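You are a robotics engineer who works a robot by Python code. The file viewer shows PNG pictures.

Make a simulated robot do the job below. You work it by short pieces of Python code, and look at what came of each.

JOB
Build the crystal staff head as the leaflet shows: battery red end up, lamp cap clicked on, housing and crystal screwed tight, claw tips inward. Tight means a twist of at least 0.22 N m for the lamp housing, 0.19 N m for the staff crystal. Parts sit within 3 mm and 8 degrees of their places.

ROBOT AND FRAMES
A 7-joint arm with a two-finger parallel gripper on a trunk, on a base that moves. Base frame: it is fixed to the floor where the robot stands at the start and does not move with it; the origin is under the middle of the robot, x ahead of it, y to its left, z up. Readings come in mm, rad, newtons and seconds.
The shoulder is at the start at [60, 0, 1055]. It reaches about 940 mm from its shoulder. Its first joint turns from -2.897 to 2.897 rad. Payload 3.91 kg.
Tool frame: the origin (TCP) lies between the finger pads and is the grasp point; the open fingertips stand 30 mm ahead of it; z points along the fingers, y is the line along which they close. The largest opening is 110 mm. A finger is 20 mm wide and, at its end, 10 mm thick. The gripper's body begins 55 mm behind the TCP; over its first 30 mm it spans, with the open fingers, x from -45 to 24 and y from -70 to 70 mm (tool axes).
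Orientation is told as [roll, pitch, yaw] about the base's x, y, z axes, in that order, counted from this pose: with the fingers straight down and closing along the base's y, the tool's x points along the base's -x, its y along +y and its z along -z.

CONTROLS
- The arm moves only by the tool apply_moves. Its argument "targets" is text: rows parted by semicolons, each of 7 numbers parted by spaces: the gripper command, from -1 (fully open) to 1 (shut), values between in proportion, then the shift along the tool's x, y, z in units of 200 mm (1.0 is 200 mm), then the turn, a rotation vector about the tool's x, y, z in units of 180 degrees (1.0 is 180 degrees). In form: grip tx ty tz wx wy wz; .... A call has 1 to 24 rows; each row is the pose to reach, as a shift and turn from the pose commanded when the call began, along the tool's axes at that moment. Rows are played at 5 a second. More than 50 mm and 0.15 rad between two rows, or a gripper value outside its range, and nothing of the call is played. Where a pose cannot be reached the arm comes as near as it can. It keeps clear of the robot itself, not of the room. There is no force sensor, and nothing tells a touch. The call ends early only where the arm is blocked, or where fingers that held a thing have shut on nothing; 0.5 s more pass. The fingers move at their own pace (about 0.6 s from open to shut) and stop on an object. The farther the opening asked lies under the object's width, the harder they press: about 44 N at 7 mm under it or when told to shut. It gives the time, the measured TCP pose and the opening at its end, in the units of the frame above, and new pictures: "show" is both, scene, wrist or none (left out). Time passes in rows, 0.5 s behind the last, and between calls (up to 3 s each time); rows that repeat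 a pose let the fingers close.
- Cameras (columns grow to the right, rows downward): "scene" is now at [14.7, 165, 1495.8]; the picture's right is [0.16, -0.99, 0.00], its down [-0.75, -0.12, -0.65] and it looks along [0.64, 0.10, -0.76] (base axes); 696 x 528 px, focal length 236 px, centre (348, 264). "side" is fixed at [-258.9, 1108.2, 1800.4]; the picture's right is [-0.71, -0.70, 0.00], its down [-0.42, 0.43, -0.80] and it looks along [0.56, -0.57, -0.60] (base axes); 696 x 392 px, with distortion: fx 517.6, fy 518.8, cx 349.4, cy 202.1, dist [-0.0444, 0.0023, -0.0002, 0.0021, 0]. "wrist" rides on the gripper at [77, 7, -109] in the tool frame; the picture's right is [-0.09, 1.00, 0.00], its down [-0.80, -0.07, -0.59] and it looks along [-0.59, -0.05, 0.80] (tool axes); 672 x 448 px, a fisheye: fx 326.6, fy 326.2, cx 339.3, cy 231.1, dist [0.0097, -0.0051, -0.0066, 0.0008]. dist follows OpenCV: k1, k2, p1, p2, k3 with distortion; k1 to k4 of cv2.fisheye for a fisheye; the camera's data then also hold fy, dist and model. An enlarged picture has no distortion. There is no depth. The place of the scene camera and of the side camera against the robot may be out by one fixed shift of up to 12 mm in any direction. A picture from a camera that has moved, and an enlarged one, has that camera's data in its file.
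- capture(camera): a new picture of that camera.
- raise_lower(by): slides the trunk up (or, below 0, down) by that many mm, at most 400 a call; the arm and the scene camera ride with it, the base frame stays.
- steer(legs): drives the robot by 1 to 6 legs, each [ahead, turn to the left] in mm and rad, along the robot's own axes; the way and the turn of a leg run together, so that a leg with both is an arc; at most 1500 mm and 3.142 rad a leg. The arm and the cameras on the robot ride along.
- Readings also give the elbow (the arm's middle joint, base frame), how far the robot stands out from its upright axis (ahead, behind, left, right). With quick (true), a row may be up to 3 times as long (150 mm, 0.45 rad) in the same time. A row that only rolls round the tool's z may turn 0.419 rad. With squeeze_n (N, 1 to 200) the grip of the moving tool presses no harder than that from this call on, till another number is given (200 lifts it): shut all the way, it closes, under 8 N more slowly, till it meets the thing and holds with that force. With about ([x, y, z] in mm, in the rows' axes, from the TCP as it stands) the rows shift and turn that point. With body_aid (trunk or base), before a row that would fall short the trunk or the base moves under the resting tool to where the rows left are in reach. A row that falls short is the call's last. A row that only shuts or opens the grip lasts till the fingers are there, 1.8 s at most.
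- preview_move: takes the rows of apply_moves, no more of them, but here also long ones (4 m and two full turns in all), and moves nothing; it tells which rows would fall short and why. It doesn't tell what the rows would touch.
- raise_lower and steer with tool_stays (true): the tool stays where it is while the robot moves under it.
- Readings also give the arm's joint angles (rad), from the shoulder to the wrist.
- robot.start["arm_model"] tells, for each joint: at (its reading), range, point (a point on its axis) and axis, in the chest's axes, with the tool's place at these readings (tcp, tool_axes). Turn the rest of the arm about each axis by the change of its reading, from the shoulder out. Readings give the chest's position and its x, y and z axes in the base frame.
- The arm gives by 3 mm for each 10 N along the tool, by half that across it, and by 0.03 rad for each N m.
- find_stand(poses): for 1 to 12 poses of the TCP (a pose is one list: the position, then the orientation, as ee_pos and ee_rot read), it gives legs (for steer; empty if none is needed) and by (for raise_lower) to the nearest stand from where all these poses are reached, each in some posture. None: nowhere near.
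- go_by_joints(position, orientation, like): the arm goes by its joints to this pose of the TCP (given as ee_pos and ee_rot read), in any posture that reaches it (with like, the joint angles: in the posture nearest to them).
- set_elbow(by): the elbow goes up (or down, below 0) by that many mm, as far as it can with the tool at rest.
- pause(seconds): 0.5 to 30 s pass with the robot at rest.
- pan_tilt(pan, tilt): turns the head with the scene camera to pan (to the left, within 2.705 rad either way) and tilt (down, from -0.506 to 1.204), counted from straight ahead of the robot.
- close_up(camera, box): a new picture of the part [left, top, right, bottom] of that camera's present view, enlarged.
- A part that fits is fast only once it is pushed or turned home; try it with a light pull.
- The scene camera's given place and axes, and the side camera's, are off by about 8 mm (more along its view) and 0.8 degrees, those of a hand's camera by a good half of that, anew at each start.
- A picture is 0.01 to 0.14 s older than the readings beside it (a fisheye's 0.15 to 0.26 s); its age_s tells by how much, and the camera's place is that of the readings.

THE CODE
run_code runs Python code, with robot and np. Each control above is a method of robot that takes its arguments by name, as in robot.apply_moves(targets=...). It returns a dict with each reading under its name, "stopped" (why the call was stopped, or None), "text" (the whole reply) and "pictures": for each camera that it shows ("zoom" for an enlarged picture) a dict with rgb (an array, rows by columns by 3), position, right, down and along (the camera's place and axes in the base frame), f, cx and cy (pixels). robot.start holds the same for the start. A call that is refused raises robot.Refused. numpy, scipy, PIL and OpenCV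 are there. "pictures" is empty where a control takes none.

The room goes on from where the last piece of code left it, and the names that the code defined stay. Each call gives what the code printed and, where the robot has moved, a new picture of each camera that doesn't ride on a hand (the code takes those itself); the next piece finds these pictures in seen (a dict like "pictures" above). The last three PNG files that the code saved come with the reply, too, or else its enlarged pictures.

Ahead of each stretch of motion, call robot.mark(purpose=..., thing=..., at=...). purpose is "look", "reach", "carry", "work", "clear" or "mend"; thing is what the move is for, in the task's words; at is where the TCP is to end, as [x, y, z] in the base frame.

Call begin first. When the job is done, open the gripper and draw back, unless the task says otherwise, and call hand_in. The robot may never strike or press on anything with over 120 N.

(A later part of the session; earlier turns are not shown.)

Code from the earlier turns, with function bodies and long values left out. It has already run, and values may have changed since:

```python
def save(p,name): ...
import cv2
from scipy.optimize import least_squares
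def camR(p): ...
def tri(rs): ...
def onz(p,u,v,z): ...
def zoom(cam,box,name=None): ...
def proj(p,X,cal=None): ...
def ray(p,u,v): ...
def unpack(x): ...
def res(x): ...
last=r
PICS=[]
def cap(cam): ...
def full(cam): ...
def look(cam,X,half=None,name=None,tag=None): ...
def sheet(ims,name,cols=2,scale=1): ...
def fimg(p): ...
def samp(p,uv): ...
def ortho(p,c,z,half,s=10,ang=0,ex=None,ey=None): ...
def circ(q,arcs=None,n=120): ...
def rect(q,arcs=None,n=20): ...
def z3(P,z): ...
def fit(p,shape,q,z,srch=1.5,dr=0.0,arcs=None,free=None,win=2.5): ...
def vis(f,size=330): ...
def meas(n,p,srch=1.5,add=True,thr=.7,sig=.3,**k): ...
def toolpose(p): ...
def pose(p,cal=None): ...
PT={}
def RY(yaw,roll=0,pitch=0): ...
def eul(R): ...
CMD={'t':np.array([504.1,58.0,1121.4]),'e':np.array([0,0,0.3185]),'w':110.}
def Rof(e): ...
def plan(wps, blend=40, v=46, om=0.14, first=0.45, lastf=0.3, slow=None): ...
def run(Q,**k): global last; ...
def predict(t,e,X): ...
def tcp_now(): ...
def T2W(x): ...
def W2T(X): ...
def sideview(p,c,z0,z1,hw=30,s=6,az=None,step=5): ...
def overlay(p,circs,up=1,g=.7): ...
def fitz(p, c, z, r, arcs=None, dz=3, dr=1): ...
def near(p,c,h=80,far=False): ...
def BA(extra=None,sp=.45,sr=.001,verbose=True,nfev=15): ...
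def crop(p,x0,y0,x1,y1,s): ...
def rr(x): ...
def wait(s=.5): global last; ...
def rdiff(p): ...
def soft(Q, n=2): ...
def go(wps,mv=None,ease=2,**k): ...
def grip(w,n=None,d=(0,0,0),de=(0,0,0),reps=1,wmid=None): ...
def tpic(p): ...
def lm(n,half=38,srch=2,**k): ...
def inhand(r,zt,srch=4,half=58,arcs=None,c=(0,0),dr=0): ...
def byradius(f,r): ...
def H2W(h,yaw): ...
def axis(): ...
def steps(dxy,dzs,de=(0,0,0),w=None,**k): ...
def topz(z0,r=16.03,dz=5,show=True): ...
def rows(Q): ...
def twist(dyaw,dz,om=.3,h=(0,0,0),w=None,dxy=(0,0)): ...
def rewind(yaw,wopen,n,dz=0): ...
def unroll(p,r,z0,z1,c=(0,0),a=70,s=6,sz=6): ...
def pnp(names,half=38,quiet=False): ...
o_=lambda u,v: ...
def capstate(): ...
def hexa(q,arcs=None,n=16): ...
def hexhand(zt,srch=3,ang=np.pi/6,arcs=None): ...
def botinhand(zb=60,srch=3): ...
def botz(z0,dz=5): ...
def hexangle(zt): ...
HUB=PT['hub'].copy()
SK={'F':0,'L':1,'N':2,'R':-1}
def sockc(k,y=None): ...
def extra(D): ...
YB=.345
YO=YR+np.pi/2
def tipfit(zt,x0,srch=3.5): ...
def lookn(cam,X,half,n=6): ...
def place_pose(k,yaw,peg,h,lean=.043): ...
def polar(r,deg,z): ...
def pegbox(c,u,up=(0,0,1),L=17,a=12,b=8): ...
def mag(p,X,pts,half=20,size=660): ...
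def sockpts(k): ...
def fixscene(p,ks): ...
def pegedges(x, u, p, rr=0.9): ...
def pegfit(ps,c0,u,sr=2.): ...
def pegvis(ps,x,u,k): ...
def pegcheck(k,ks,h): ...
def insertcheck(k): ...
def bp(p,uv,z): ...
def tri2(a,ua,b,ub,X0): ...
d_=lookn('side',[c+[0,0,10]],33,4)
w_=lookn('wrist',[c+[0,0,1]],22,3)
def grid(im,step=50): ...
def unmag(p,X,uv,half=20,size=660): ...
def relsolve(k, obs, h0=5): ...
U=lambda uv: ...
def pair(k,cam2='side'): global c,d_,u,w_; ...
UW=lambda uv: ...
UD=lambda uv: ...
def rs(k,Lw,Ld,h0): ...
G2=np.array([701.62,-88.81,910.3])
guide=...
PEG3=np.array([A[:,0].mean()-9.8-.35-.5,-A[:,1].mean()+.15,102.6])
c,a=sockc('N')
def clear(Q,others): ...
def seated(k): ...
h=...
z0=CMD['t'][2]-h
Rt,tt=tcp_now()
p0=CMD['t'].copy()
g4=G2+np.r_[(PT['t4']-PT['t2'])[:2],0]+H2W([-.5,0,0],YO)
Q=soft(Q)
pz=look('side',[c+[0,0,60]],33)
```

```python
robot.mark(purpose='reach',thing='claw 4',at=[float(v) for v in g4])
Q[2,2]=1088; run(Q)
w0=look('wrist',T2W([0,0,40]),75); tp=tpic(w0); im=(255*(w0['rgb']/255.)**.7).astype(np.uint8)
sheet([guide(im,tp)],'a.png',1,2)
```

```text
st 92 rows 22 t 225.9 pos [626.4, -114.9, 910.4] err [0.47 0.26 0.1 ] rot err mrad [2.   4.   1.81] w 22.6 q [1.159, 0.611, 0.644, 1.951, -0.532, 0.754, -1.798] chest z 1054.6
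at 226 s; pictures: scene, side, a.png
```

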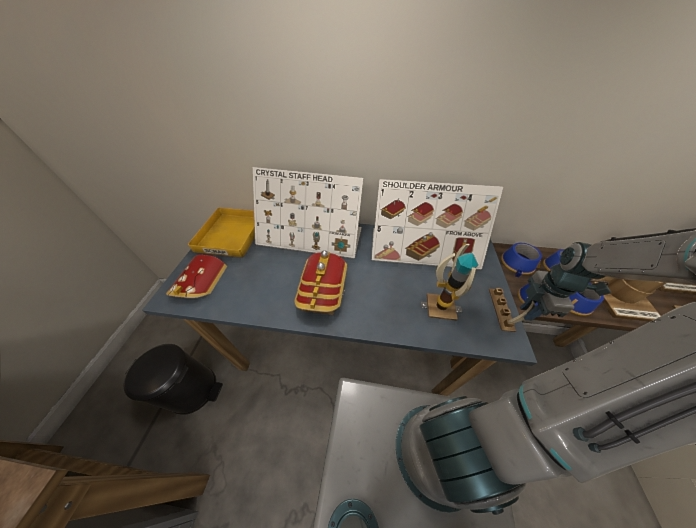

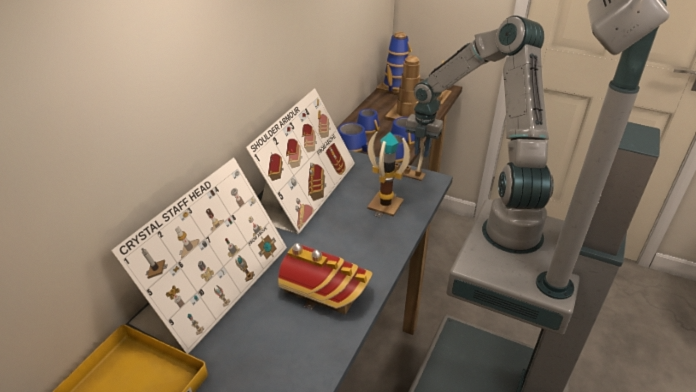

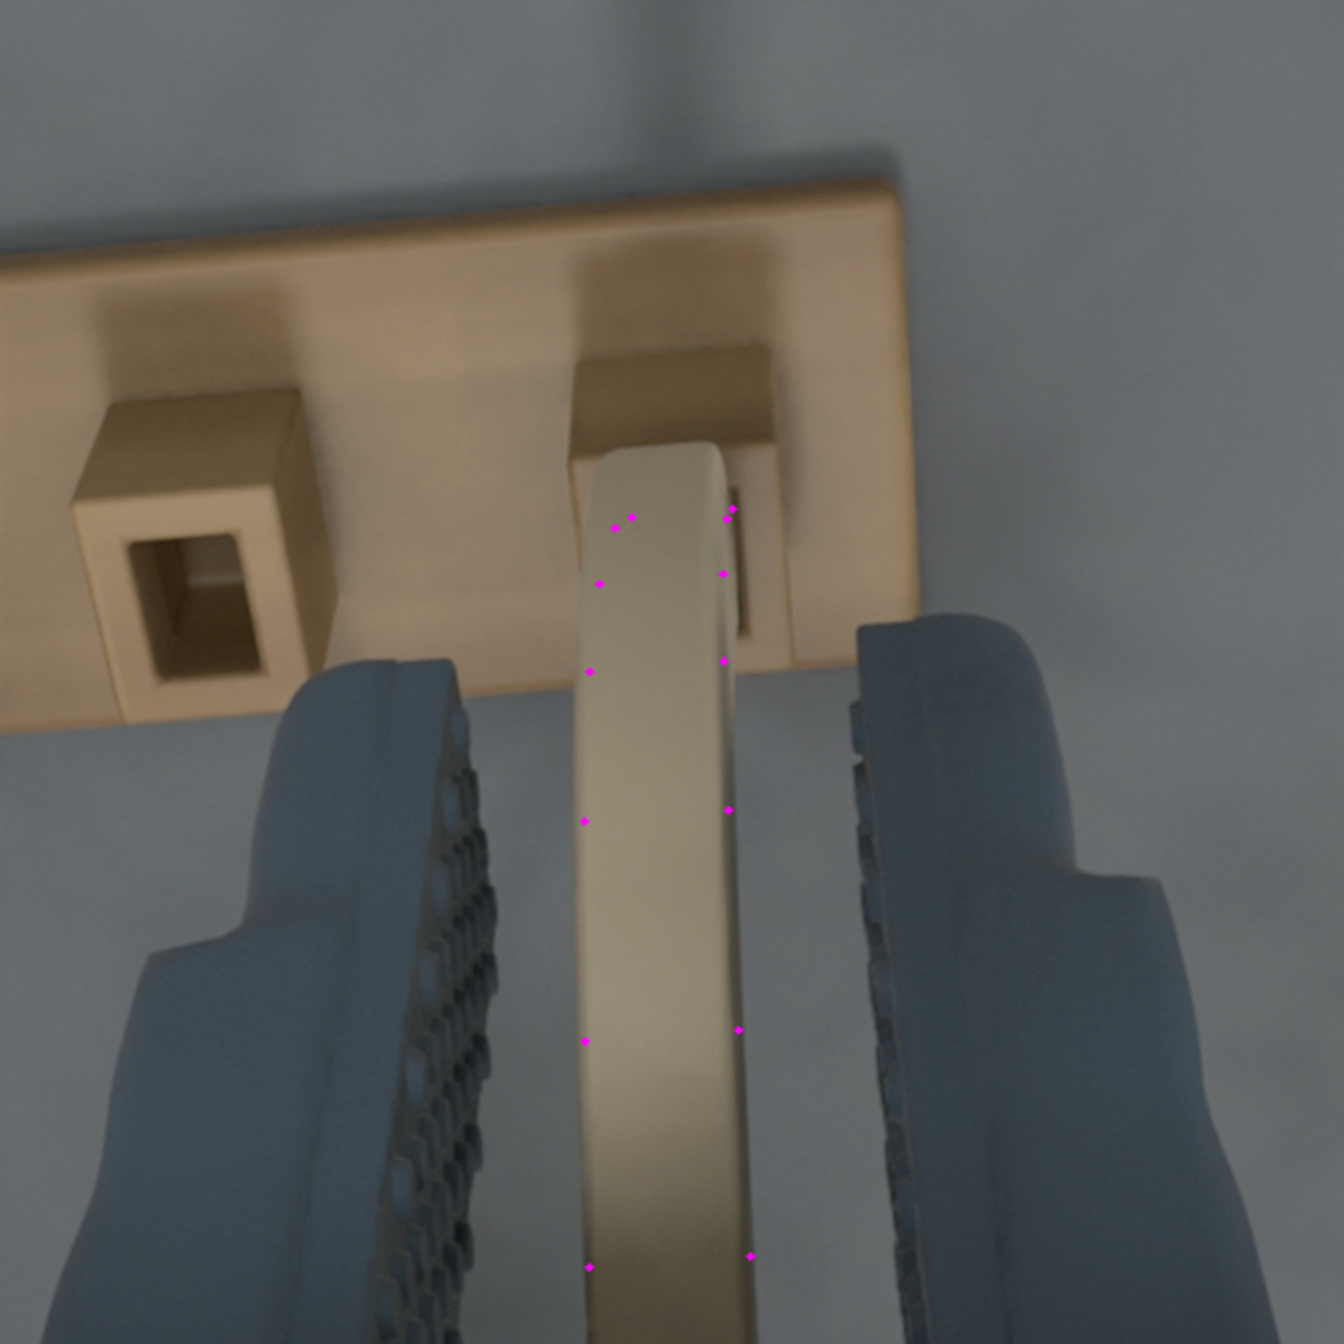

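```python
A=np.array([bp(tp,(np.array(q)+.5)/2-.5,-86) for q in [(569,460),(777,444)]])
PEG4=np.array([A[:,0].mean()-9.8-.35-.4,-A[:,1].mean()+.15,102.6]); print(PEG4)
grip(0,28,reps=2)
t,e=place_pose('R',YB+np.pi/2,PEG4,3.0); t=t-[.95,-.7,0]
c,a=sockc('R'); u=np.array([np.cos(a),np.sin(a),0]); p0=CMD['t'].copy()
Q=plan([(p0+[0,0,70],YO,0),(t+62*u+[0,0,30],None,0),(t+8*u+[0,0,28],e,0),(t,e,0)],blend=[32,35,16],v=38,slow=[(30,11),(-60,22),(-16,12)])
Q=soft(Q); print(len(Q))
clear(Q,np.r_[seated('N'),seated('L'),seated('F')])
print(robot.preview_move(targets=rows(Q))['text'])
sheet([look('wrist',T2W([0,0,60]),60)],'a.png',1)
```

```text
[-14.79  -0.12 102.6 ]
st 93 rows 2 t 227.0 pos [626.5, -114.9, 910.2] err [ 0.57  0.26 -0.1 ] rot err mrad [2.   4.   1.81] w 7.4 q [1.159, 0.611, 0.644, 1.951, -0.532, 0.754, -1.798] chest z 1054.6
16
[ 625.93 -115.16  914.8     1.91] claws 200.0 axis 197.0 peg z 812.0
[ 625.93 -115.16  922.94    1.91] claws 200.0 axis 197.0 peg z 820.0
[ 625.93 -115.16  933.48    1.91] claws 200.0 axis 197.0 peg z 830.0
[ 625.94 -114.85  955.2     1.91] claws 199.0 axis 196.0 peg z 852.0
[ 626.23 -101.9   988.87    1.91] claws 181.0 axis 184.0 peg z 886.0
[ 626.83  -74.85 1013.37    1.91] claws 156.0 axis 158.0 peg z 910.0
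[ 627.47  -46.57 1036.58    1.91] claws 131.0 axis 131.0 peg z 933.0
[ 627.63  -17.78 1059.11    1.91] claws 108.0 axis 104.0 peg z 956.0
[ 621.87   14.93 1071.32    1.92] claws 81.0 axis 72.0 peg z 968.0
[ 614.93   34.92 1071.02    1.92] claws 62.0 axis 51.0 peg z 967.0
[ 609.42   50.25 1060.55    1.92] claws 45.0 axis 35.0 peg z 957.0
[ 608.34   53.27 1051.36    1.92] claws 43.0 axis 32.0 peg z 948.0
[ 607.79   54.8  1045.68    1.92] claws 41.0 axis 30.0 peg z 942.0
[ 607.55   55.47 1043.19    1.92] claws 39.0 axis 29.0 peg z 939.0
[ 607.49   55.63 1042.6     1.92] claws 39.0 axis 29.0 peg z 939.0
[ 607.49   55.64 1042.56    1.92] claws 39.0 axis 29.0 peg z 939.0
every row is in reach
at 227 s; pictures: scene, side, a.png
```

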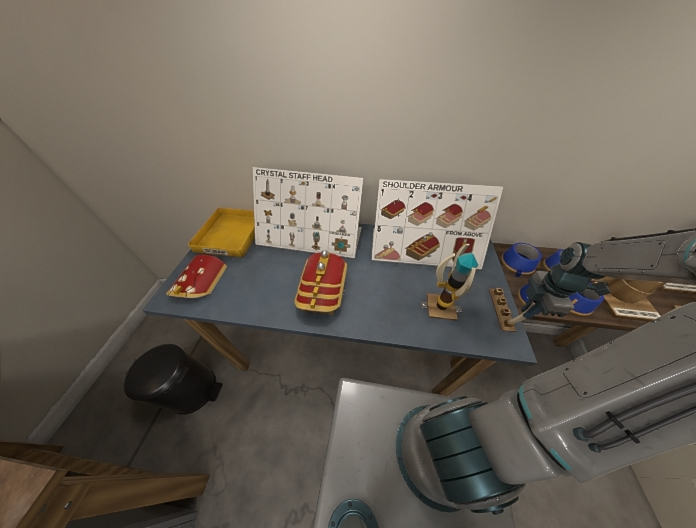

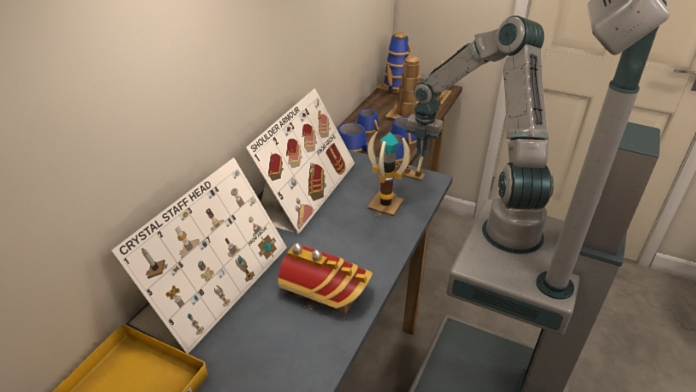

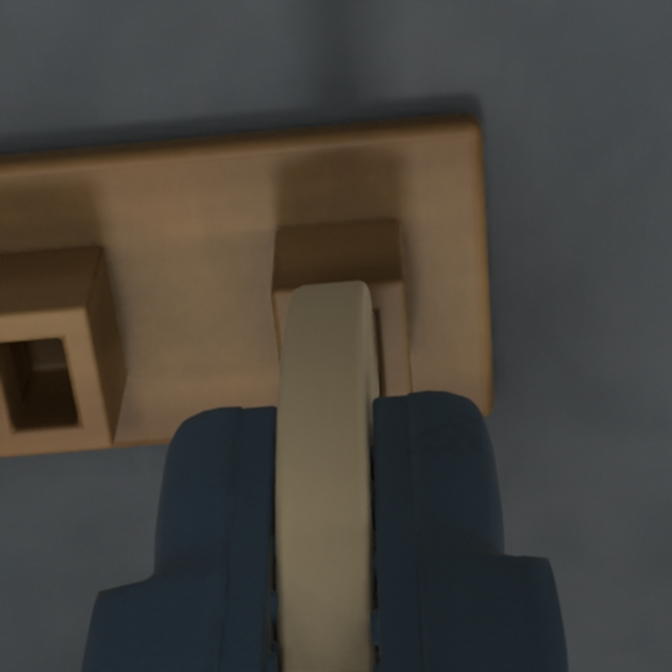

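```python
robot.mark(purpose='carry',thing='claw 4',at=[float(t[0]),float(t[1]),1022.0])
run(Q)
pair('R','scene'); Rt,tt=tcp_now(); print(tt+Rt@PEG4,c)
```

```text
st 94 rows 16 t 230.3 pos [607.4, 53.9, 1042.4] err [-0.09 -1.74 -0.16] rot err mrad [ 4.  -5.   2.2] w 7.4 q [1.007, 0.291, 0.866, 1.983, -0.312, 0.986, -1.585] chest z 1054.6
[605.6   63.09 941.15] [605.04  64.73 936.42]
at 230 s; pictures: scene, side, a.png
```

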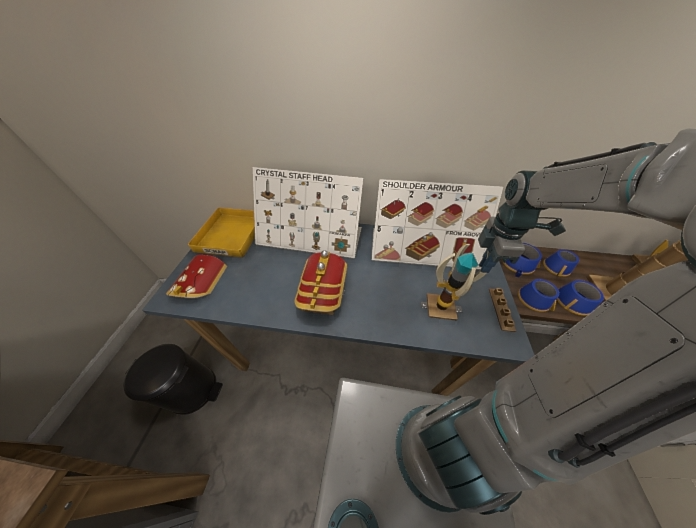

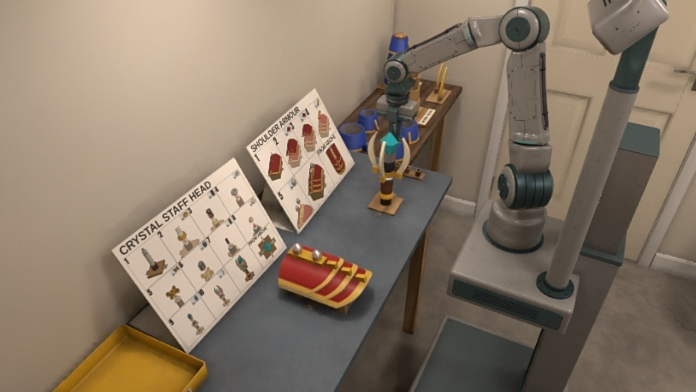

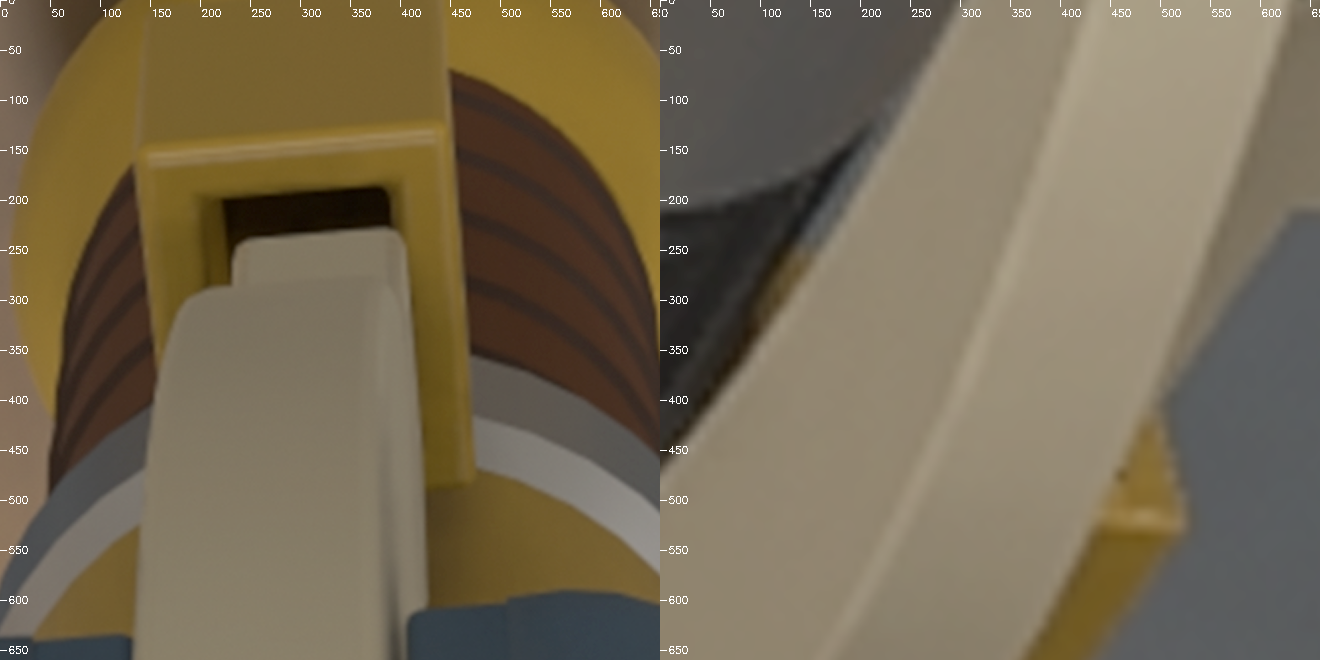

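```python
def rsw(k,Lw,h):
    c,a=sockc(k); u=np.array([np.cos(a),np.sin(a),0]); v=np.cross([0,0,1.],u); S={'o':(18.75,14.8),'p':(12,8)}
    def rr(y):
        o=[]
        for kind,(su,sv),uv in Lw:
            X=c+su*u*S[kind][0]/2+sv*v*S[kind][1]/2
            if kind=='p': X=X+y[0]*u+y[1]*v+[0,0,h]
            o.append((proj(w_,X)-UW(uv))/(w_['f']/np.linalg.norm(X-pose(w_)[1]))+y[2:4])
        return np.concatenate(o)
    s=least_squares(rr,np.zeros(4)); print('h',h,'du,dv',s.x[:2],'need',-(s.x[0]*u+s.x[1]*v)); return s.x[:2]
v=np.cross([0,0,1.],u); ims=[]
for h in(3.0,3.7,4.4):
    y=rsw('R',[('o',(1,1),(136,152)),('o',(1,-1),(451,125)),('o',(-1,-1),(476,484)),('p',(1,1),(230,239)),('p',(1,-1),(404,224))],h)
    Xs=c+9.37*u-7.4*v; sh=UD((529,529))-proj(d_,Xs); pb=c+(y[0]+5.8)*u+(y[1]-3.8)*v+[0,0,h]
    a0,a1=proj(d_,pb)+sh,proj(d_,pb+[0,0,17])+sh; n=np.array([-(a1-a0)[1],(a1-a0)[0]]); n/=np.linalg.norm(n)
    print('   scene edge residual mm',[(UD(q)-a0)@n/(d_['f']/np.linalg.norm(c-pose(d_)[1])) for q in[(632,211),(503,398)]],'shoulder',(UD((632,211))-a1)/(d_['f']/np.linalg.norm(c-pose(d_)[1])))
```

```text
h 3.0 du,dv [-0.22 -0.82] need [ 0.84  0.07 -0.  ]
   scene edge residual mm [np.float64(0.7837898808173837), np.float64(0.6963812064821951)] shoulder [ 1.58 -0.93]
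h 3.7 du,dv [ 0.06 -0.84] need [ 0.77  0.35 -0.  ]
   scene edge residual mm [np.float64(0.4658634583747114), np.float64(0.38381289084274867)] shoulder [ 0.91 -0.51]
h 4.4 du,dv [ 0.35 -0.87] need [ 0.7   0.62 -0.  ]
   scene edge residual mm [np.float64(0.14802305588771858), np.float64(0.07132915917907984)] shoulder [ 0.23 -0.08]
at 230 s; pictures: none, as the robot has not moved
```

```python
steps((.65,.5),[-1.7,-2.5,-2.5])
pair('R','scene'); Rt,tt=tcp_now(); print(tt+Rt@PEG4,c)
```

```text
st 95 rows 3 t 231.0 pos [608.7, 55.0, 1039.3] err [ 0.56 -1.14 -0.76] rot err mrad [ 4.  -5.   2.2] w 7.4 q [1.0, 0.298, 0.862, 1.983, -0.319, 0.981, -1.578] chest z 1054.6
[605.21  65.76 937.07] [605.04  64.73 936.42]
at 231 s; pictures: scene, side, a.png
```

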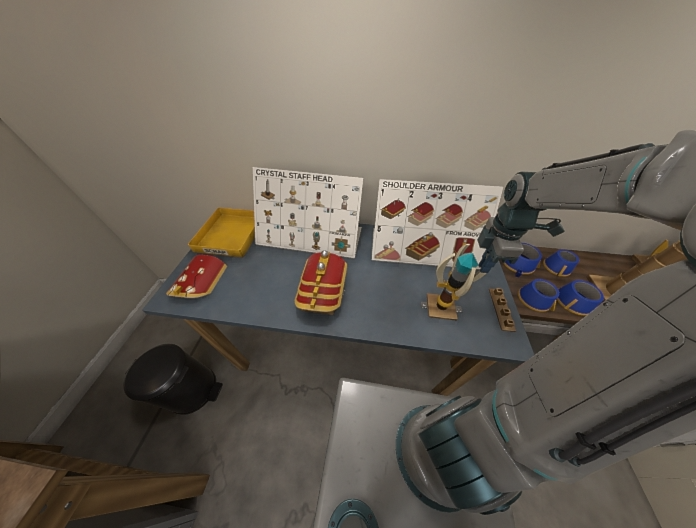

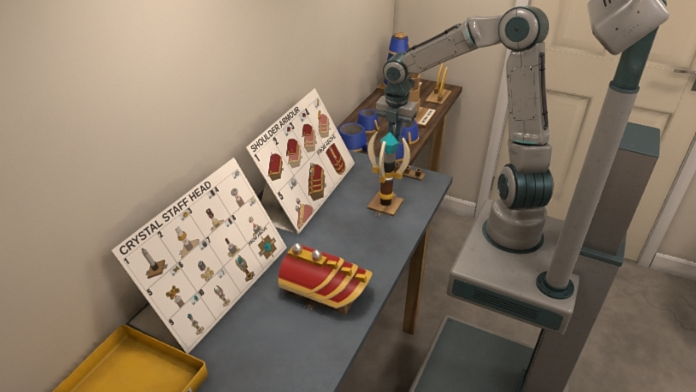

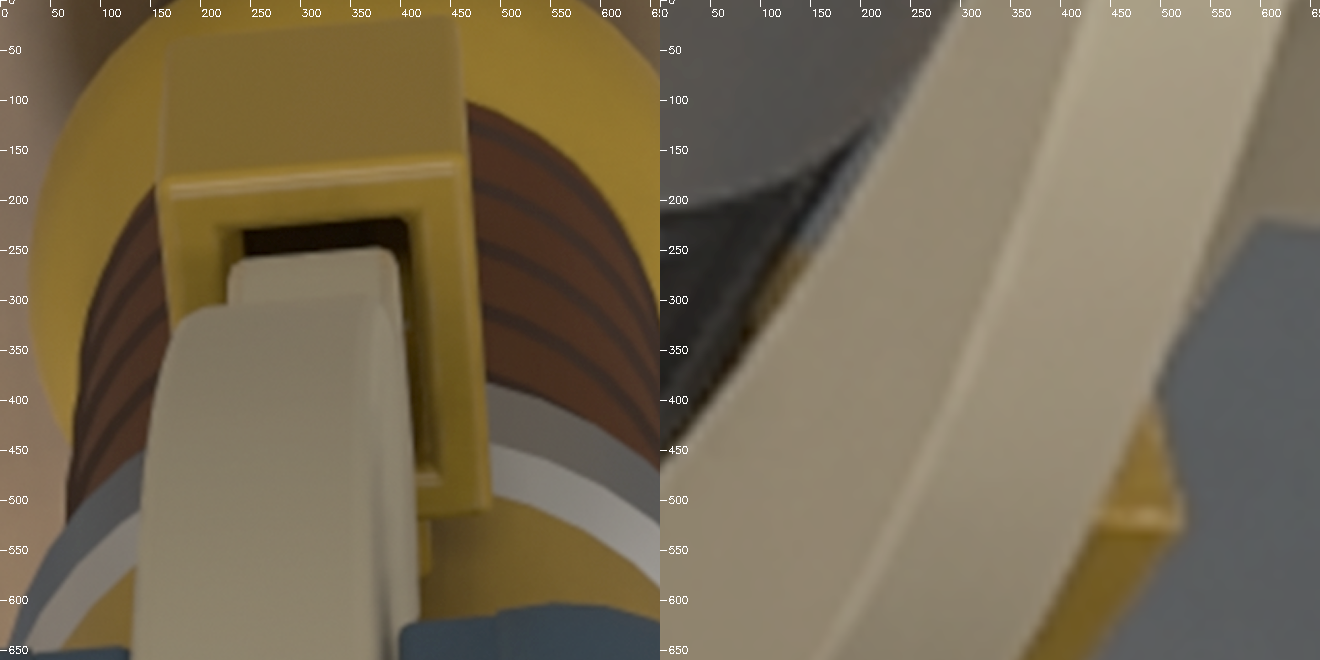

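```python
y=rsw('R',[('o',(1,1),(156,183)),('o',(1,-1),(470,156)),('o',(-1,-1),(494,514)),('p',(1,1),(226,260)),('p',(1,-1),(398,245))],2.2)
nd=-(y[0]*u+y[1]*v)*.8; z0=CMD['t'][2]-2.0
assert np.linalg.norm(nd)<.8
steps(nd[:2],[-.2,-.8,-2,-3.6,-5,-5.3])
pair('R','scene'); Rt,tt=tcp_now(); print(tt+Rt@PEG4, eul(Rt), 'expected h',CMD['t'][2]-z0)
```

```text
h 2.2 du,dv [0.06 0.32] need [-0.32 -0.05 -0.  ]
st 96 rows 6 t 232.3 pos [609.1, 54.7, 1034.9] err [ 1.22 -1.4   0.14] rot err mrad [ 3.  -5.   2.2] w 7.4 q [0.993, 0.307, 0.857, 1.99, -0.328, 0.969, -1.569] chest z 1054.6
[605.75  65.92 931.28] [0.   0.04 1.92] expected h -3.2999999999999545
at 232 s; pictures: scene, side, a.png
```

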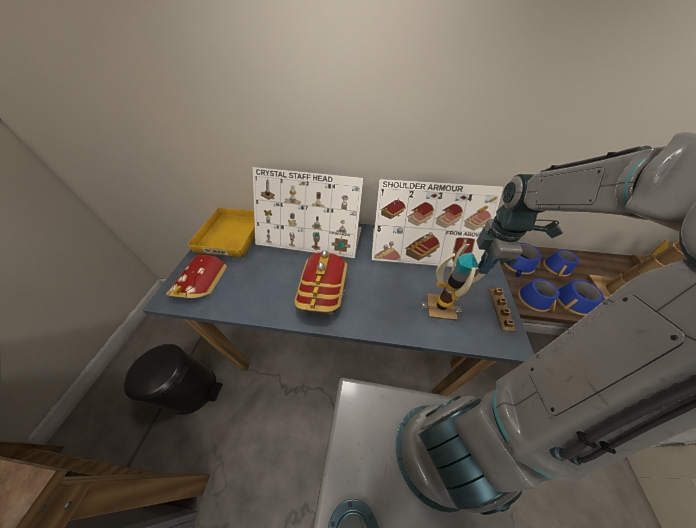

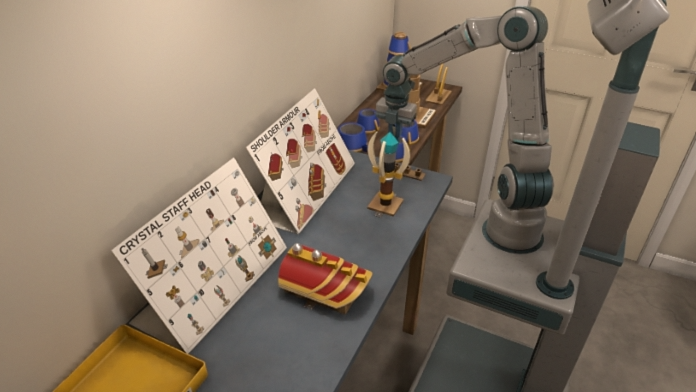

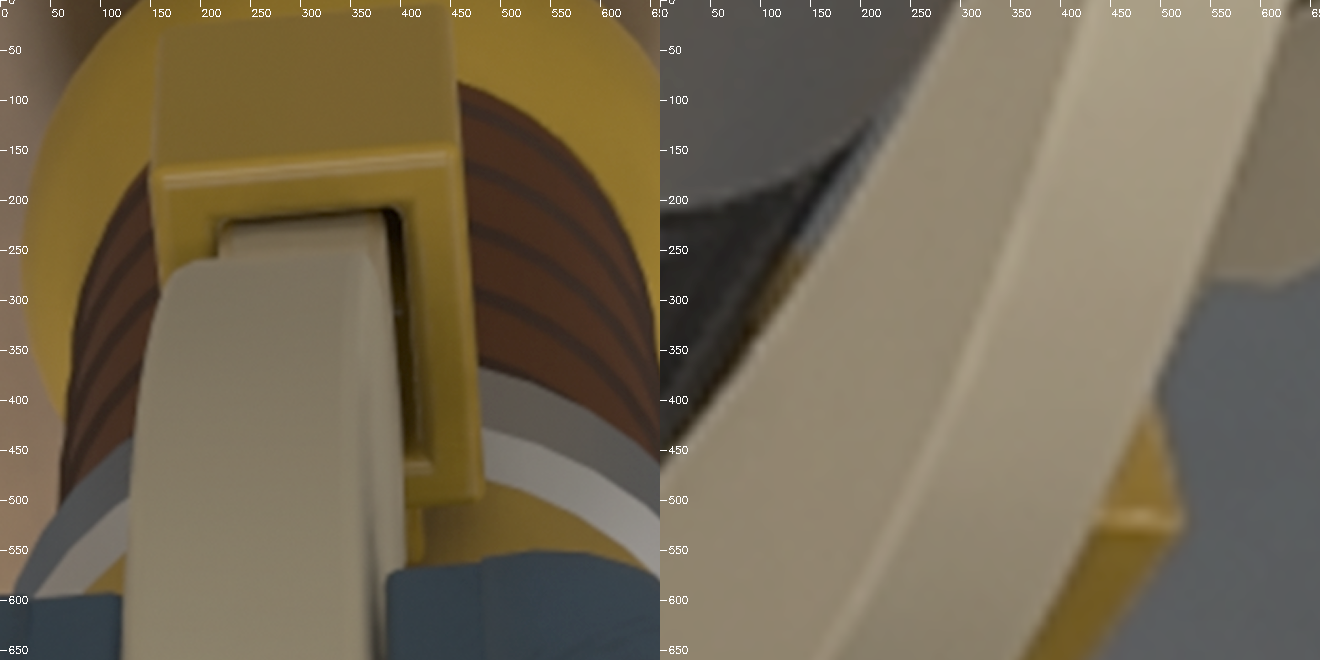

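```python
robot.mark(purpose='work',thing='claw 4',at=[float(CMD['t'][0]),float(CMD['t'][1]),1022.0])
steps((-.35,-.15),[-3.5,-8,-12,-15,-17,-17])
pair('R','scene'); Rt,tt=tcp_now(); print(tt+Rt@PEG4, eul(Rt), 'expected h',CMD['t'][2]-z0)
```

```text
st 97 rows 6 t 233.6 pos [608.1, 54.6, 1022.5] err [ 0.57 -1.35  4.74] rot err mrad [ 2.  -4.   1.2] w 7.4 q [0.997, 0.337, 0.869, 2.007, -0.367, 0.941, -1.532] chest z 1054.5
[605.71  66.56 918.91] [0.   0.04 1.92] expected h -20.299999999999955
at 234 s; pictures: scene, side, a.png
```

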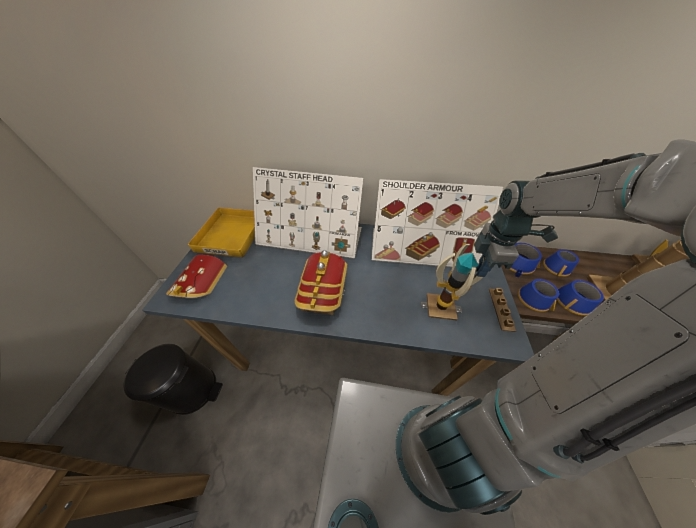

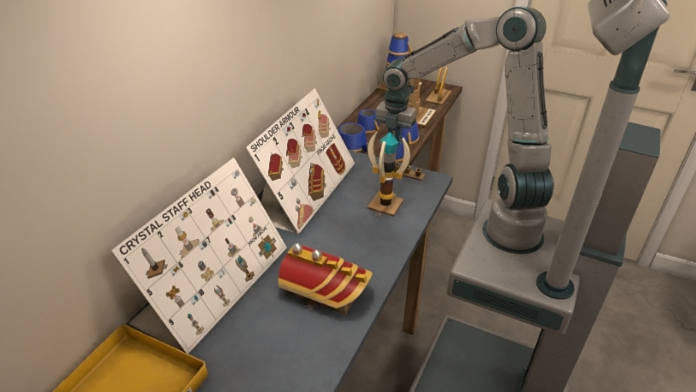

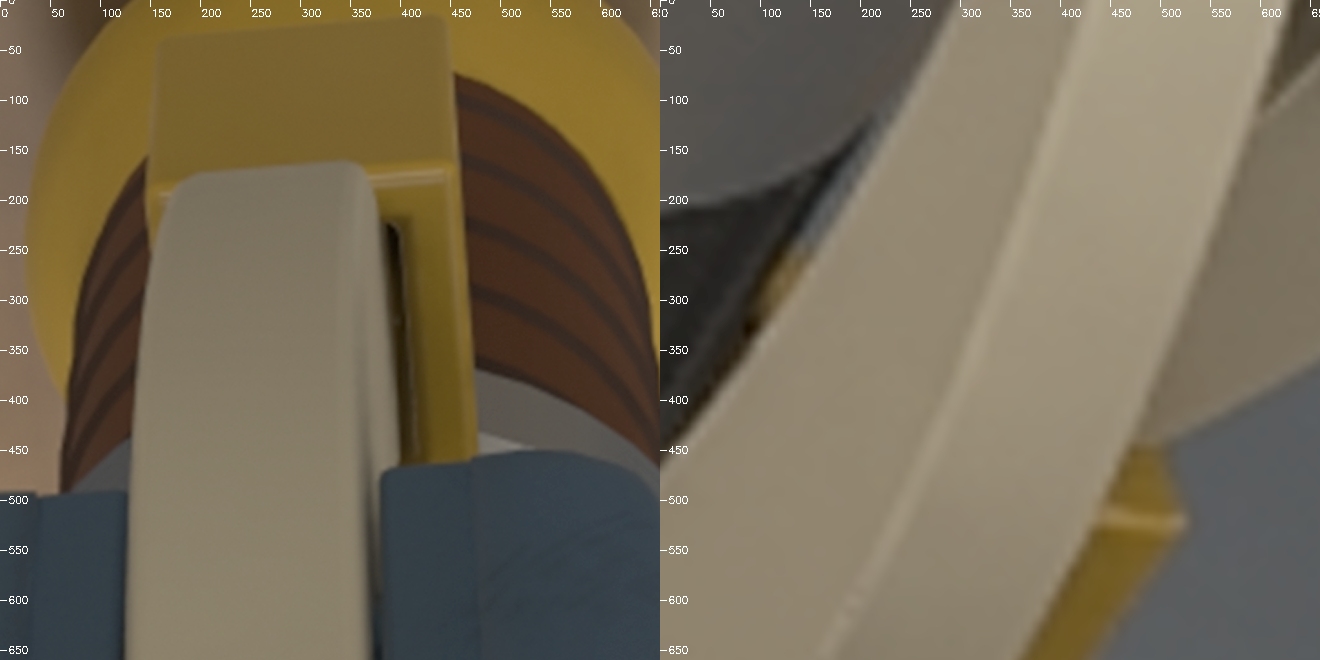

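```python
end=np.array([605.,-15.,1195.])
robot.mark(purpose='clear',thing='claw 4',at=[float(v) for v in end])
grip(26,d=(0,0,4.2))
p0=CMD['t'].copy()
assert last['gripper_width']>22
Q=plan([([p0[0],p0[1],1132],CMD['e'],26),(end,YO,100)],blend=[28],v=40,slow=[(20,16)]); print(np.round(Q,1))
run(Q)
s_=lookn('scene',[HUB+[0,0,5]],50,4); d_=lookn('side',[HUB+[0,0,-5]],48,4); w_=look('wrist',[HUB+[0,0,50]],70)
sheet([cv2.resize(s_['rgb'][:,150:560],None,fx=1.7,fy=1.7,interpolation=cv2.INTER_CUBIC),cv2.resize(d_['rgb'][:,200:500],None,fx=2.3,fy=2.3,interpolation=cv2.INTER_CUBIC)],'a.png')
sheet([w_,full('wrist')],'b.png')
```

```text
st 98 rows 2 t 234.3 pos [608.2, 54.9, 1022.4] err [ 0.67 -1.05  0.44] rot err mrad [3.  5.  3.2] w 25.7 q [0.993, 0.332, 0.867, 2.011, -0.372, 0.939, -1.527] chest z 1054.2
[[ 607.5   55.9 1028.9    0.     0.     1.9   26. ]
 [ 607.5   55.9 1042.4    0.     0.     1.9   26. ]
 [ 607.5   55.9 1082.3    0.     0.     1.9   26. ]
 [ 607.4   53.5 1121.9    0.     0.     1.9   28.5]
 [ 606.7   31.9 1153.3    0.     0.     1.9   51.1]
 [ 605.9    9.1 1173.6    0.     0.     1.9   74.8]
 [ 605.3   -6.5 1187.4    0.     0.     1.9   91.1]
 [ 605.   -15.  1195.     0.     0.     1.9  100. ]]
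st 99 rows 8 t 237.0 pos [604.1, -14.2, 1194.8] err [-0.9  0.8 -0.2] rot err mrad [-1.   -4.   -0.19] w 99.3 q [1.215, 0.134, 0.853, 1.67, -0.099, 1.384, -1.941] chest z 1054.3
at 237 s; pictures: scene, side, a.png, b.png
```

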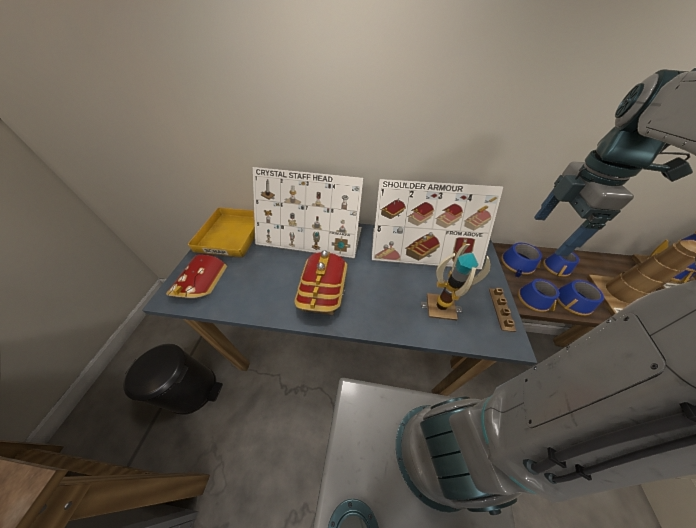

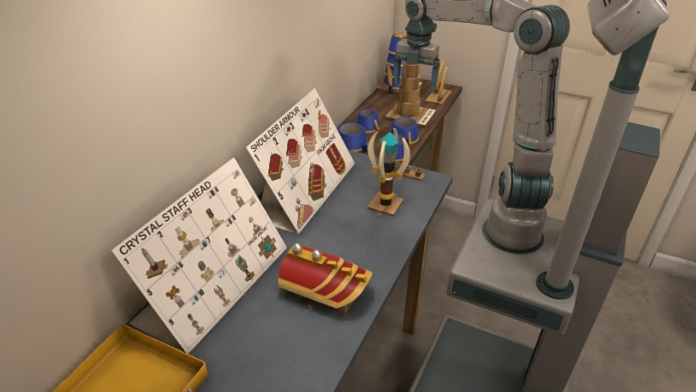

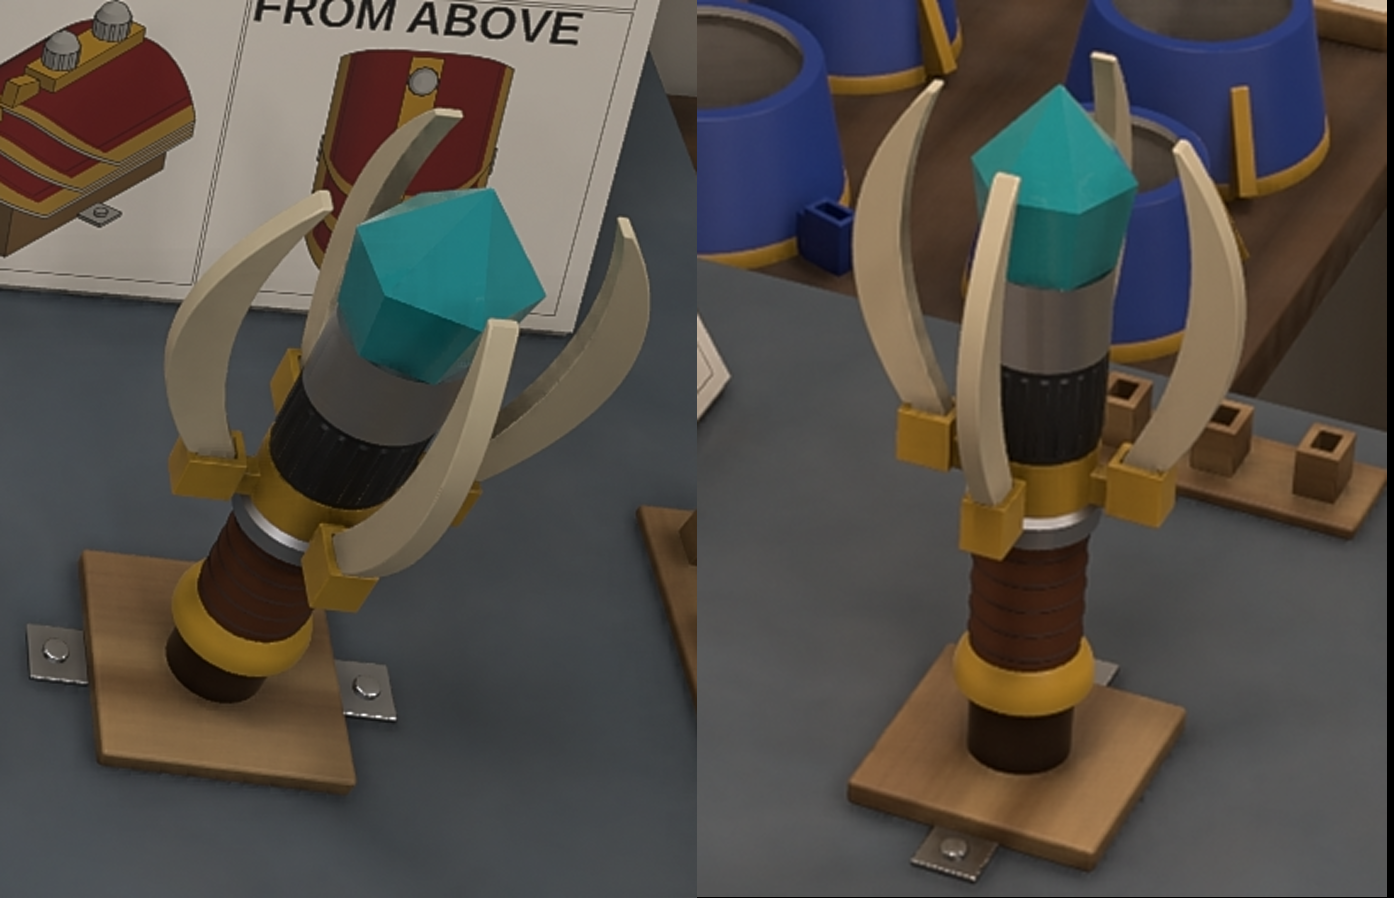

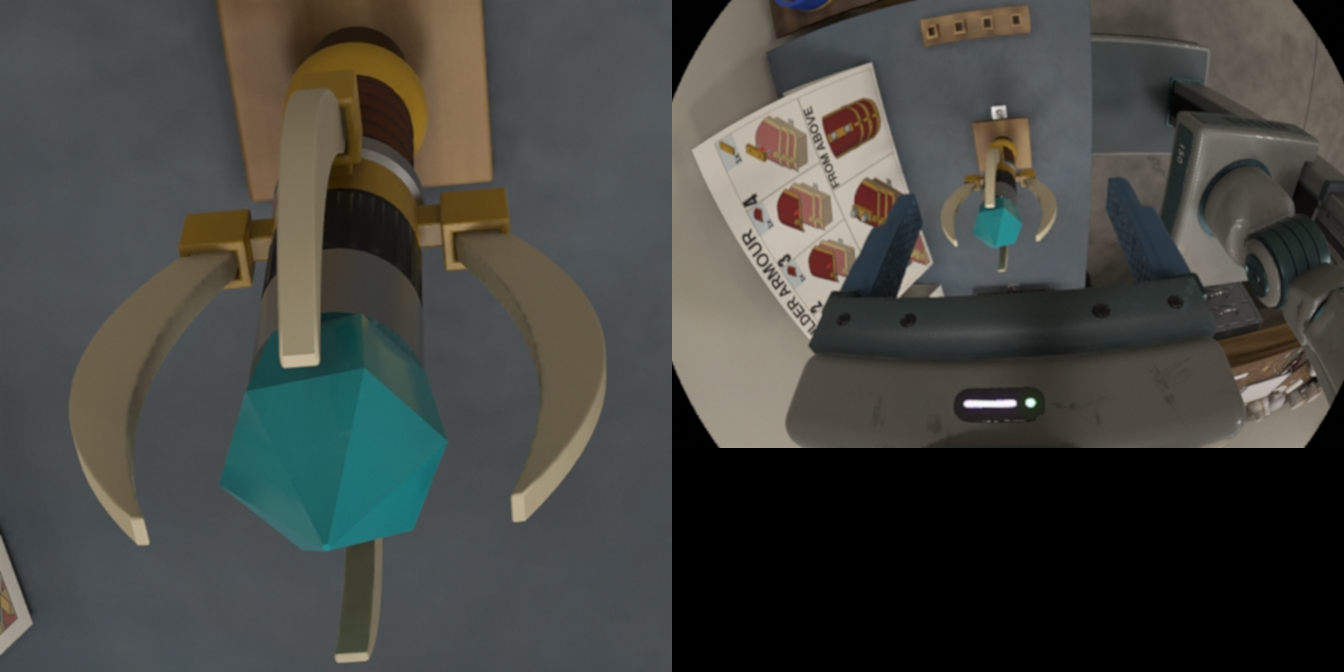

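```python
S=lambda uv:(np.array(uv)+.5)/1.7-.5+[150,0]; D=lambda uv:(np.array(uv)-[697,0]+.5)/2.3-.5+[200,0]
T={'F':((448,113),(937,84),(139,531)),'L':((327,198),(1008,176),(351,657)),'N':((503,322),(1183,145),(518,508)),'R':((625,227),(1105,55),(300,360)),'crystal':((493,189),(1061,85),(326,547))}
for k,(a_,b_,c_) in T.items():
    f=lambda X:np.concatenate([(proj(p,X)-uv)/(p['f']/np.linalg.norm(X-pose(p)[1])) for p,uv in((s_,S(a_)),(d_,D(b_)),(w_,np.array(c_)))])
    s=least_squares(f,HUB+[0,0,120]); X=s.x
    if k in SK:
        a=sockc(k)[1]; uu=np.array([np.cos(a),np.sin(a),0]); print(k,X,'r',(X-HUB)@uu,'tang',(X-HUB)@np.cross([0,0,1],uu),'res',np.abs(s.fun).max().round(2))
    else: print(k,X,np.abs(s.fun).max().round(2))
st=robot.start['pictures']; sheet([st['side']['rgb'],full('side')['rgb']],'a.png')
```

```text
F [ 631.    113.53 1055.49] r 40.93412129209014 tang 0.14429722386794752 res 0.81
L [ 577.79  138.76 1055.69] r 41.885233416209566 tang 0.6063124126075272 res 0.54
N [ 552.77   86.62 1055.68] r 41.78845592997517 tang -1.2820804571224844 res 0.62
R [ 606.32   61.36 1055.53] r 40.60674772013905 tang 0.06007423329735692 res 0.62
crystal [ 592.09   99.19 1065.75] 0.6
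at 237 s; pictures: a.png
```

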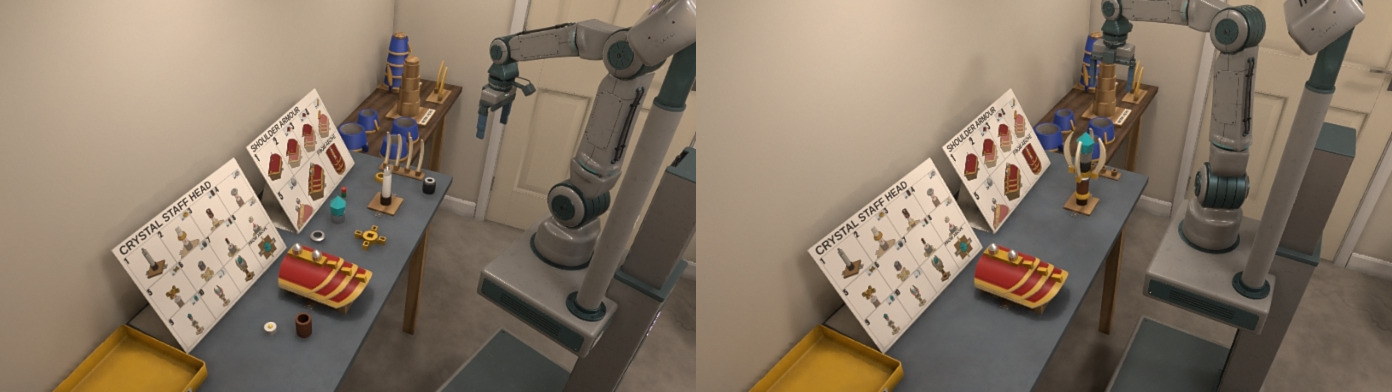

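```python
cands=[]
for i,p in enumerate(PICS):
    if p['cam']!='wrist' or p['st']<30 or p['st']>93: continue
    for k in 'FLNR':
        c,a=sockc(k); R_,t_=pose(p); d=c-t_
        if d@R_[:,2]<=0: continue
        uv=proj(p,c); H,W=p['rgb'].shape[:2]; sc=p['f']/np.linalg.norm(d)
        if min(uv[0],uv[1],W-uv[0],H-uv[1])>7*sc and sc>3.5 and not(k=='L' and p['st']>=70) and not(k=='F' and p['st']>=80) and not(k=='N' and p['st']>=87):
            cands.append((round(sc,1),i,p['st'],k,round(np.degrees(np.arccos(-d[2]/np.linalg.norm(d))))))
cands.sort(reverse=True); print(cands[:40])
ims=[]
for sc,i,st_,k,ang in cands[:12]:
    p=PICS[i]; c,a=sockc(k); im=mag(p,c,[],13,350); im=(255*(im/255.)**.7).astype(np.uint8); cv2.putText(im,f'{i} {k}',(5,15),0,.5,(255,255,255),1); ims.append(im)
sheet(ims,'a.png',4)
```

```text
[(np.float64(12.8), 284, 74, 'R', 3), (np.float64(12.8), 280, 73, 'R', 3), (np.float64(12.7), 289, 75, 'R', 3), (np.float64(12.4), 285, 74, 'N', 15), (np.float64(12.4), 281, 73, 'N', 15), (np.float64(12.3), 290, 75, 'N', 15), (np.float64(11.6), 267, 70, 'R', 3), (np.float64(11.5), 254, 65, 'F', 16), (np.float64(11.5), 251, 65, 'F', 16), (np.float64(11.5), 245, 65, 'F', 16), (np.float64(11.5), 241, 64, 'F', 16), (np.float64(11.3), 252, 65, 'L', 20), (np.float64(11.2), 268, 70, 'N', 14), (np.float64(11.1), 269, 70, 'F', 16), (np.float64(11.1), 189, 46, 'R', 32), (np.float64(10.8), 209, 53, 'R', 32), (np.float64(10.8), 206, 53, 'R', 32), (np.float64(10.8), 202, 52, 'R', 32), (np.float64(10.8), 190, 46, 'R', 32), (np.float64(10.7), 210, 54, 'R', 32), (np.float64(10.7), 205, 52, 'R', 32), (np.float64(10.6), 198, 51, 'R', 31), (np.float64(10.3), 197, 51, 'R', 31), (np.float64(10.1), 186, 45, 'R', 29), (np.float64(10.1), 185, 45, 'R', 29), (np.float64(10.0), 133, 31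, 'F', 22), (np.float64(9.6), 235, 62, 'N', 30), (np.float64(9.6), 160, 38, 'L', 40), (np.float64(9.5), 174, 40, 'R', 40), (np.float64(9.5), 162, 39, 'R', 40), (np.float64(9.5), 156, 37, 'N', 40), (np.float64(9.5), 154, 36, 'L', 39), (np.float64(9.5), 146, 34, 'L', 38), (np.float64(9.4), 230, 60, 'N', 30), (np.float64(9.4), 226, 59, 'L', 29), (np.float64(9.4), 138, 32, 'N', 37), (np.float64(9.3), 150, 35, 'N', 39), (np.float64(9.2), 142, 33, 'N', 39), (np.float64(9.2), 141, 32, 'N', 37), (np.float64(9.0), 137, 31, 'L', 35)]
at 237 s; pictures: a.png
```

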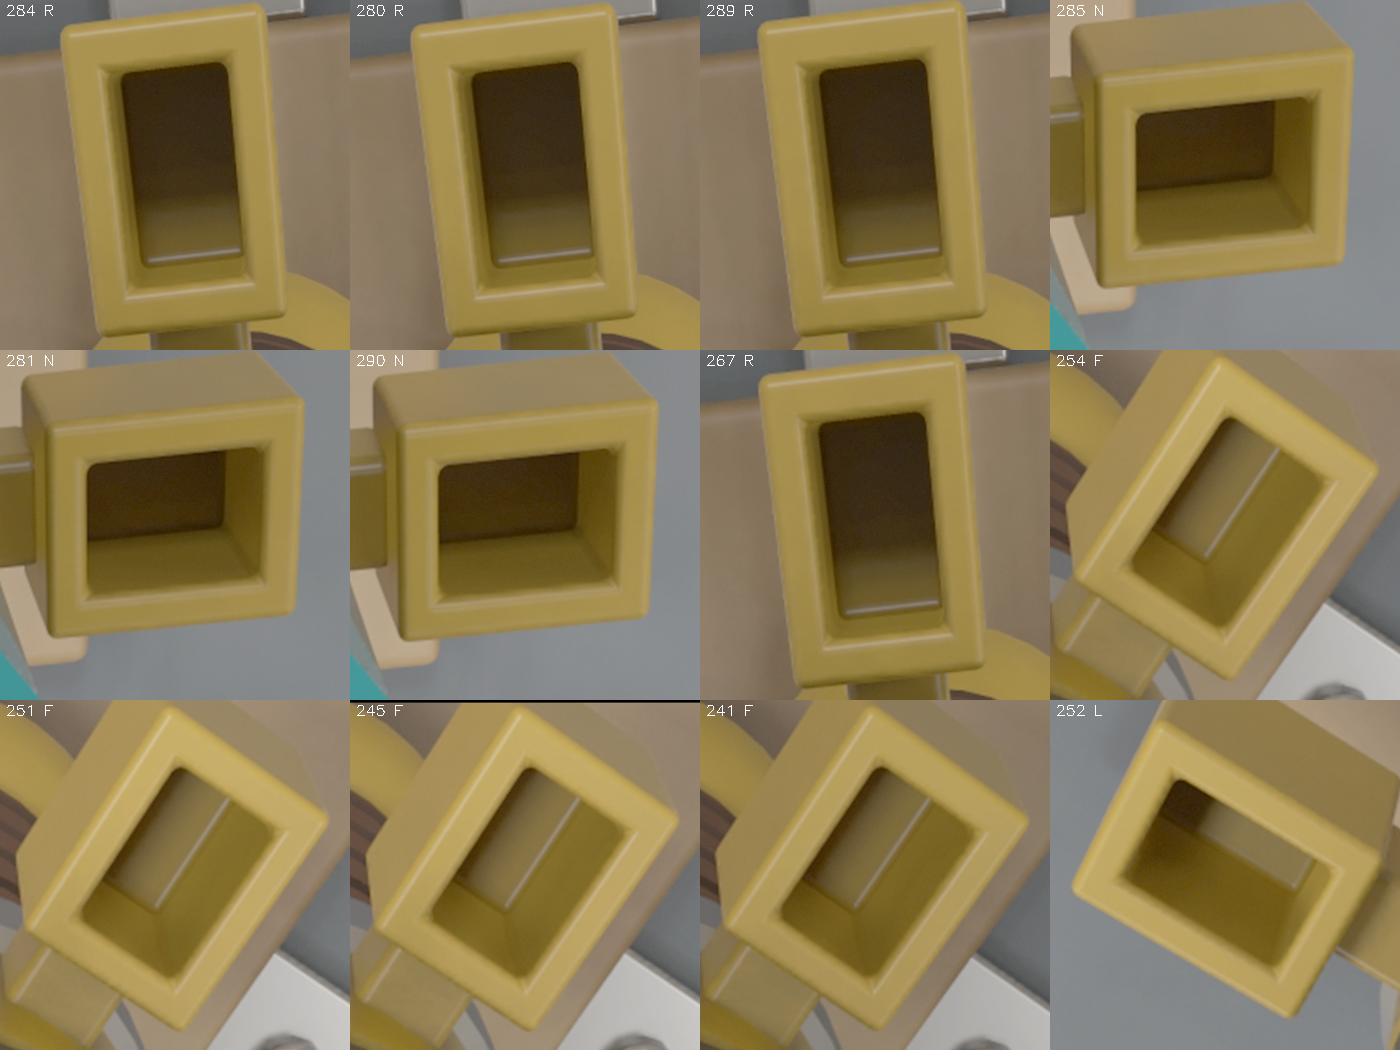

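```python
for i,k,oc,fc in[(285,'N',[(46,79),(305,49),(295,264),(49,291)],(223,177)),(254,'F',[(168,1),(331,118),(179,333),(23,229)],(156,213))]:
    p=PICS[i]; c,a=sockc(k); uu=np.array([np.cos(a),np.sin(a),0]); vv=np.cross([0,0,1.],uu)
    O=np.array([c+su*uu*9.37+sv*vv*7.4 for su in(1,-1) for sv in(1,-1)]); sh=np.mean([unmag(p,c,q,13,350) for q in oc],0)-proj(p,O).mean(0)
    d=c-pose(p)[1]; cn=c+np.sign(d@uu)*uu*6.25+np.sign(d@vv)*vv*4.25
    s=least_squares(lambda z:proj(p,cn-[0,0,z[0]])+sh-unmag(p,c,fc,13,350),[16.]); print(k,'socket depth',s.x,s.fun)
print('peg depth from tip height: ',936.4-(1055.6-134.5))
```

```text
N socket depth [15.79] [-0.81  0.55]
F socket depth [16.06] [-0.09  0.02]
peg depth from tip height:  15.300000000000068
at 237 s; pictures: none, as the robot has not moved
```

Request:
hand_in()

```text
Handed in.
```

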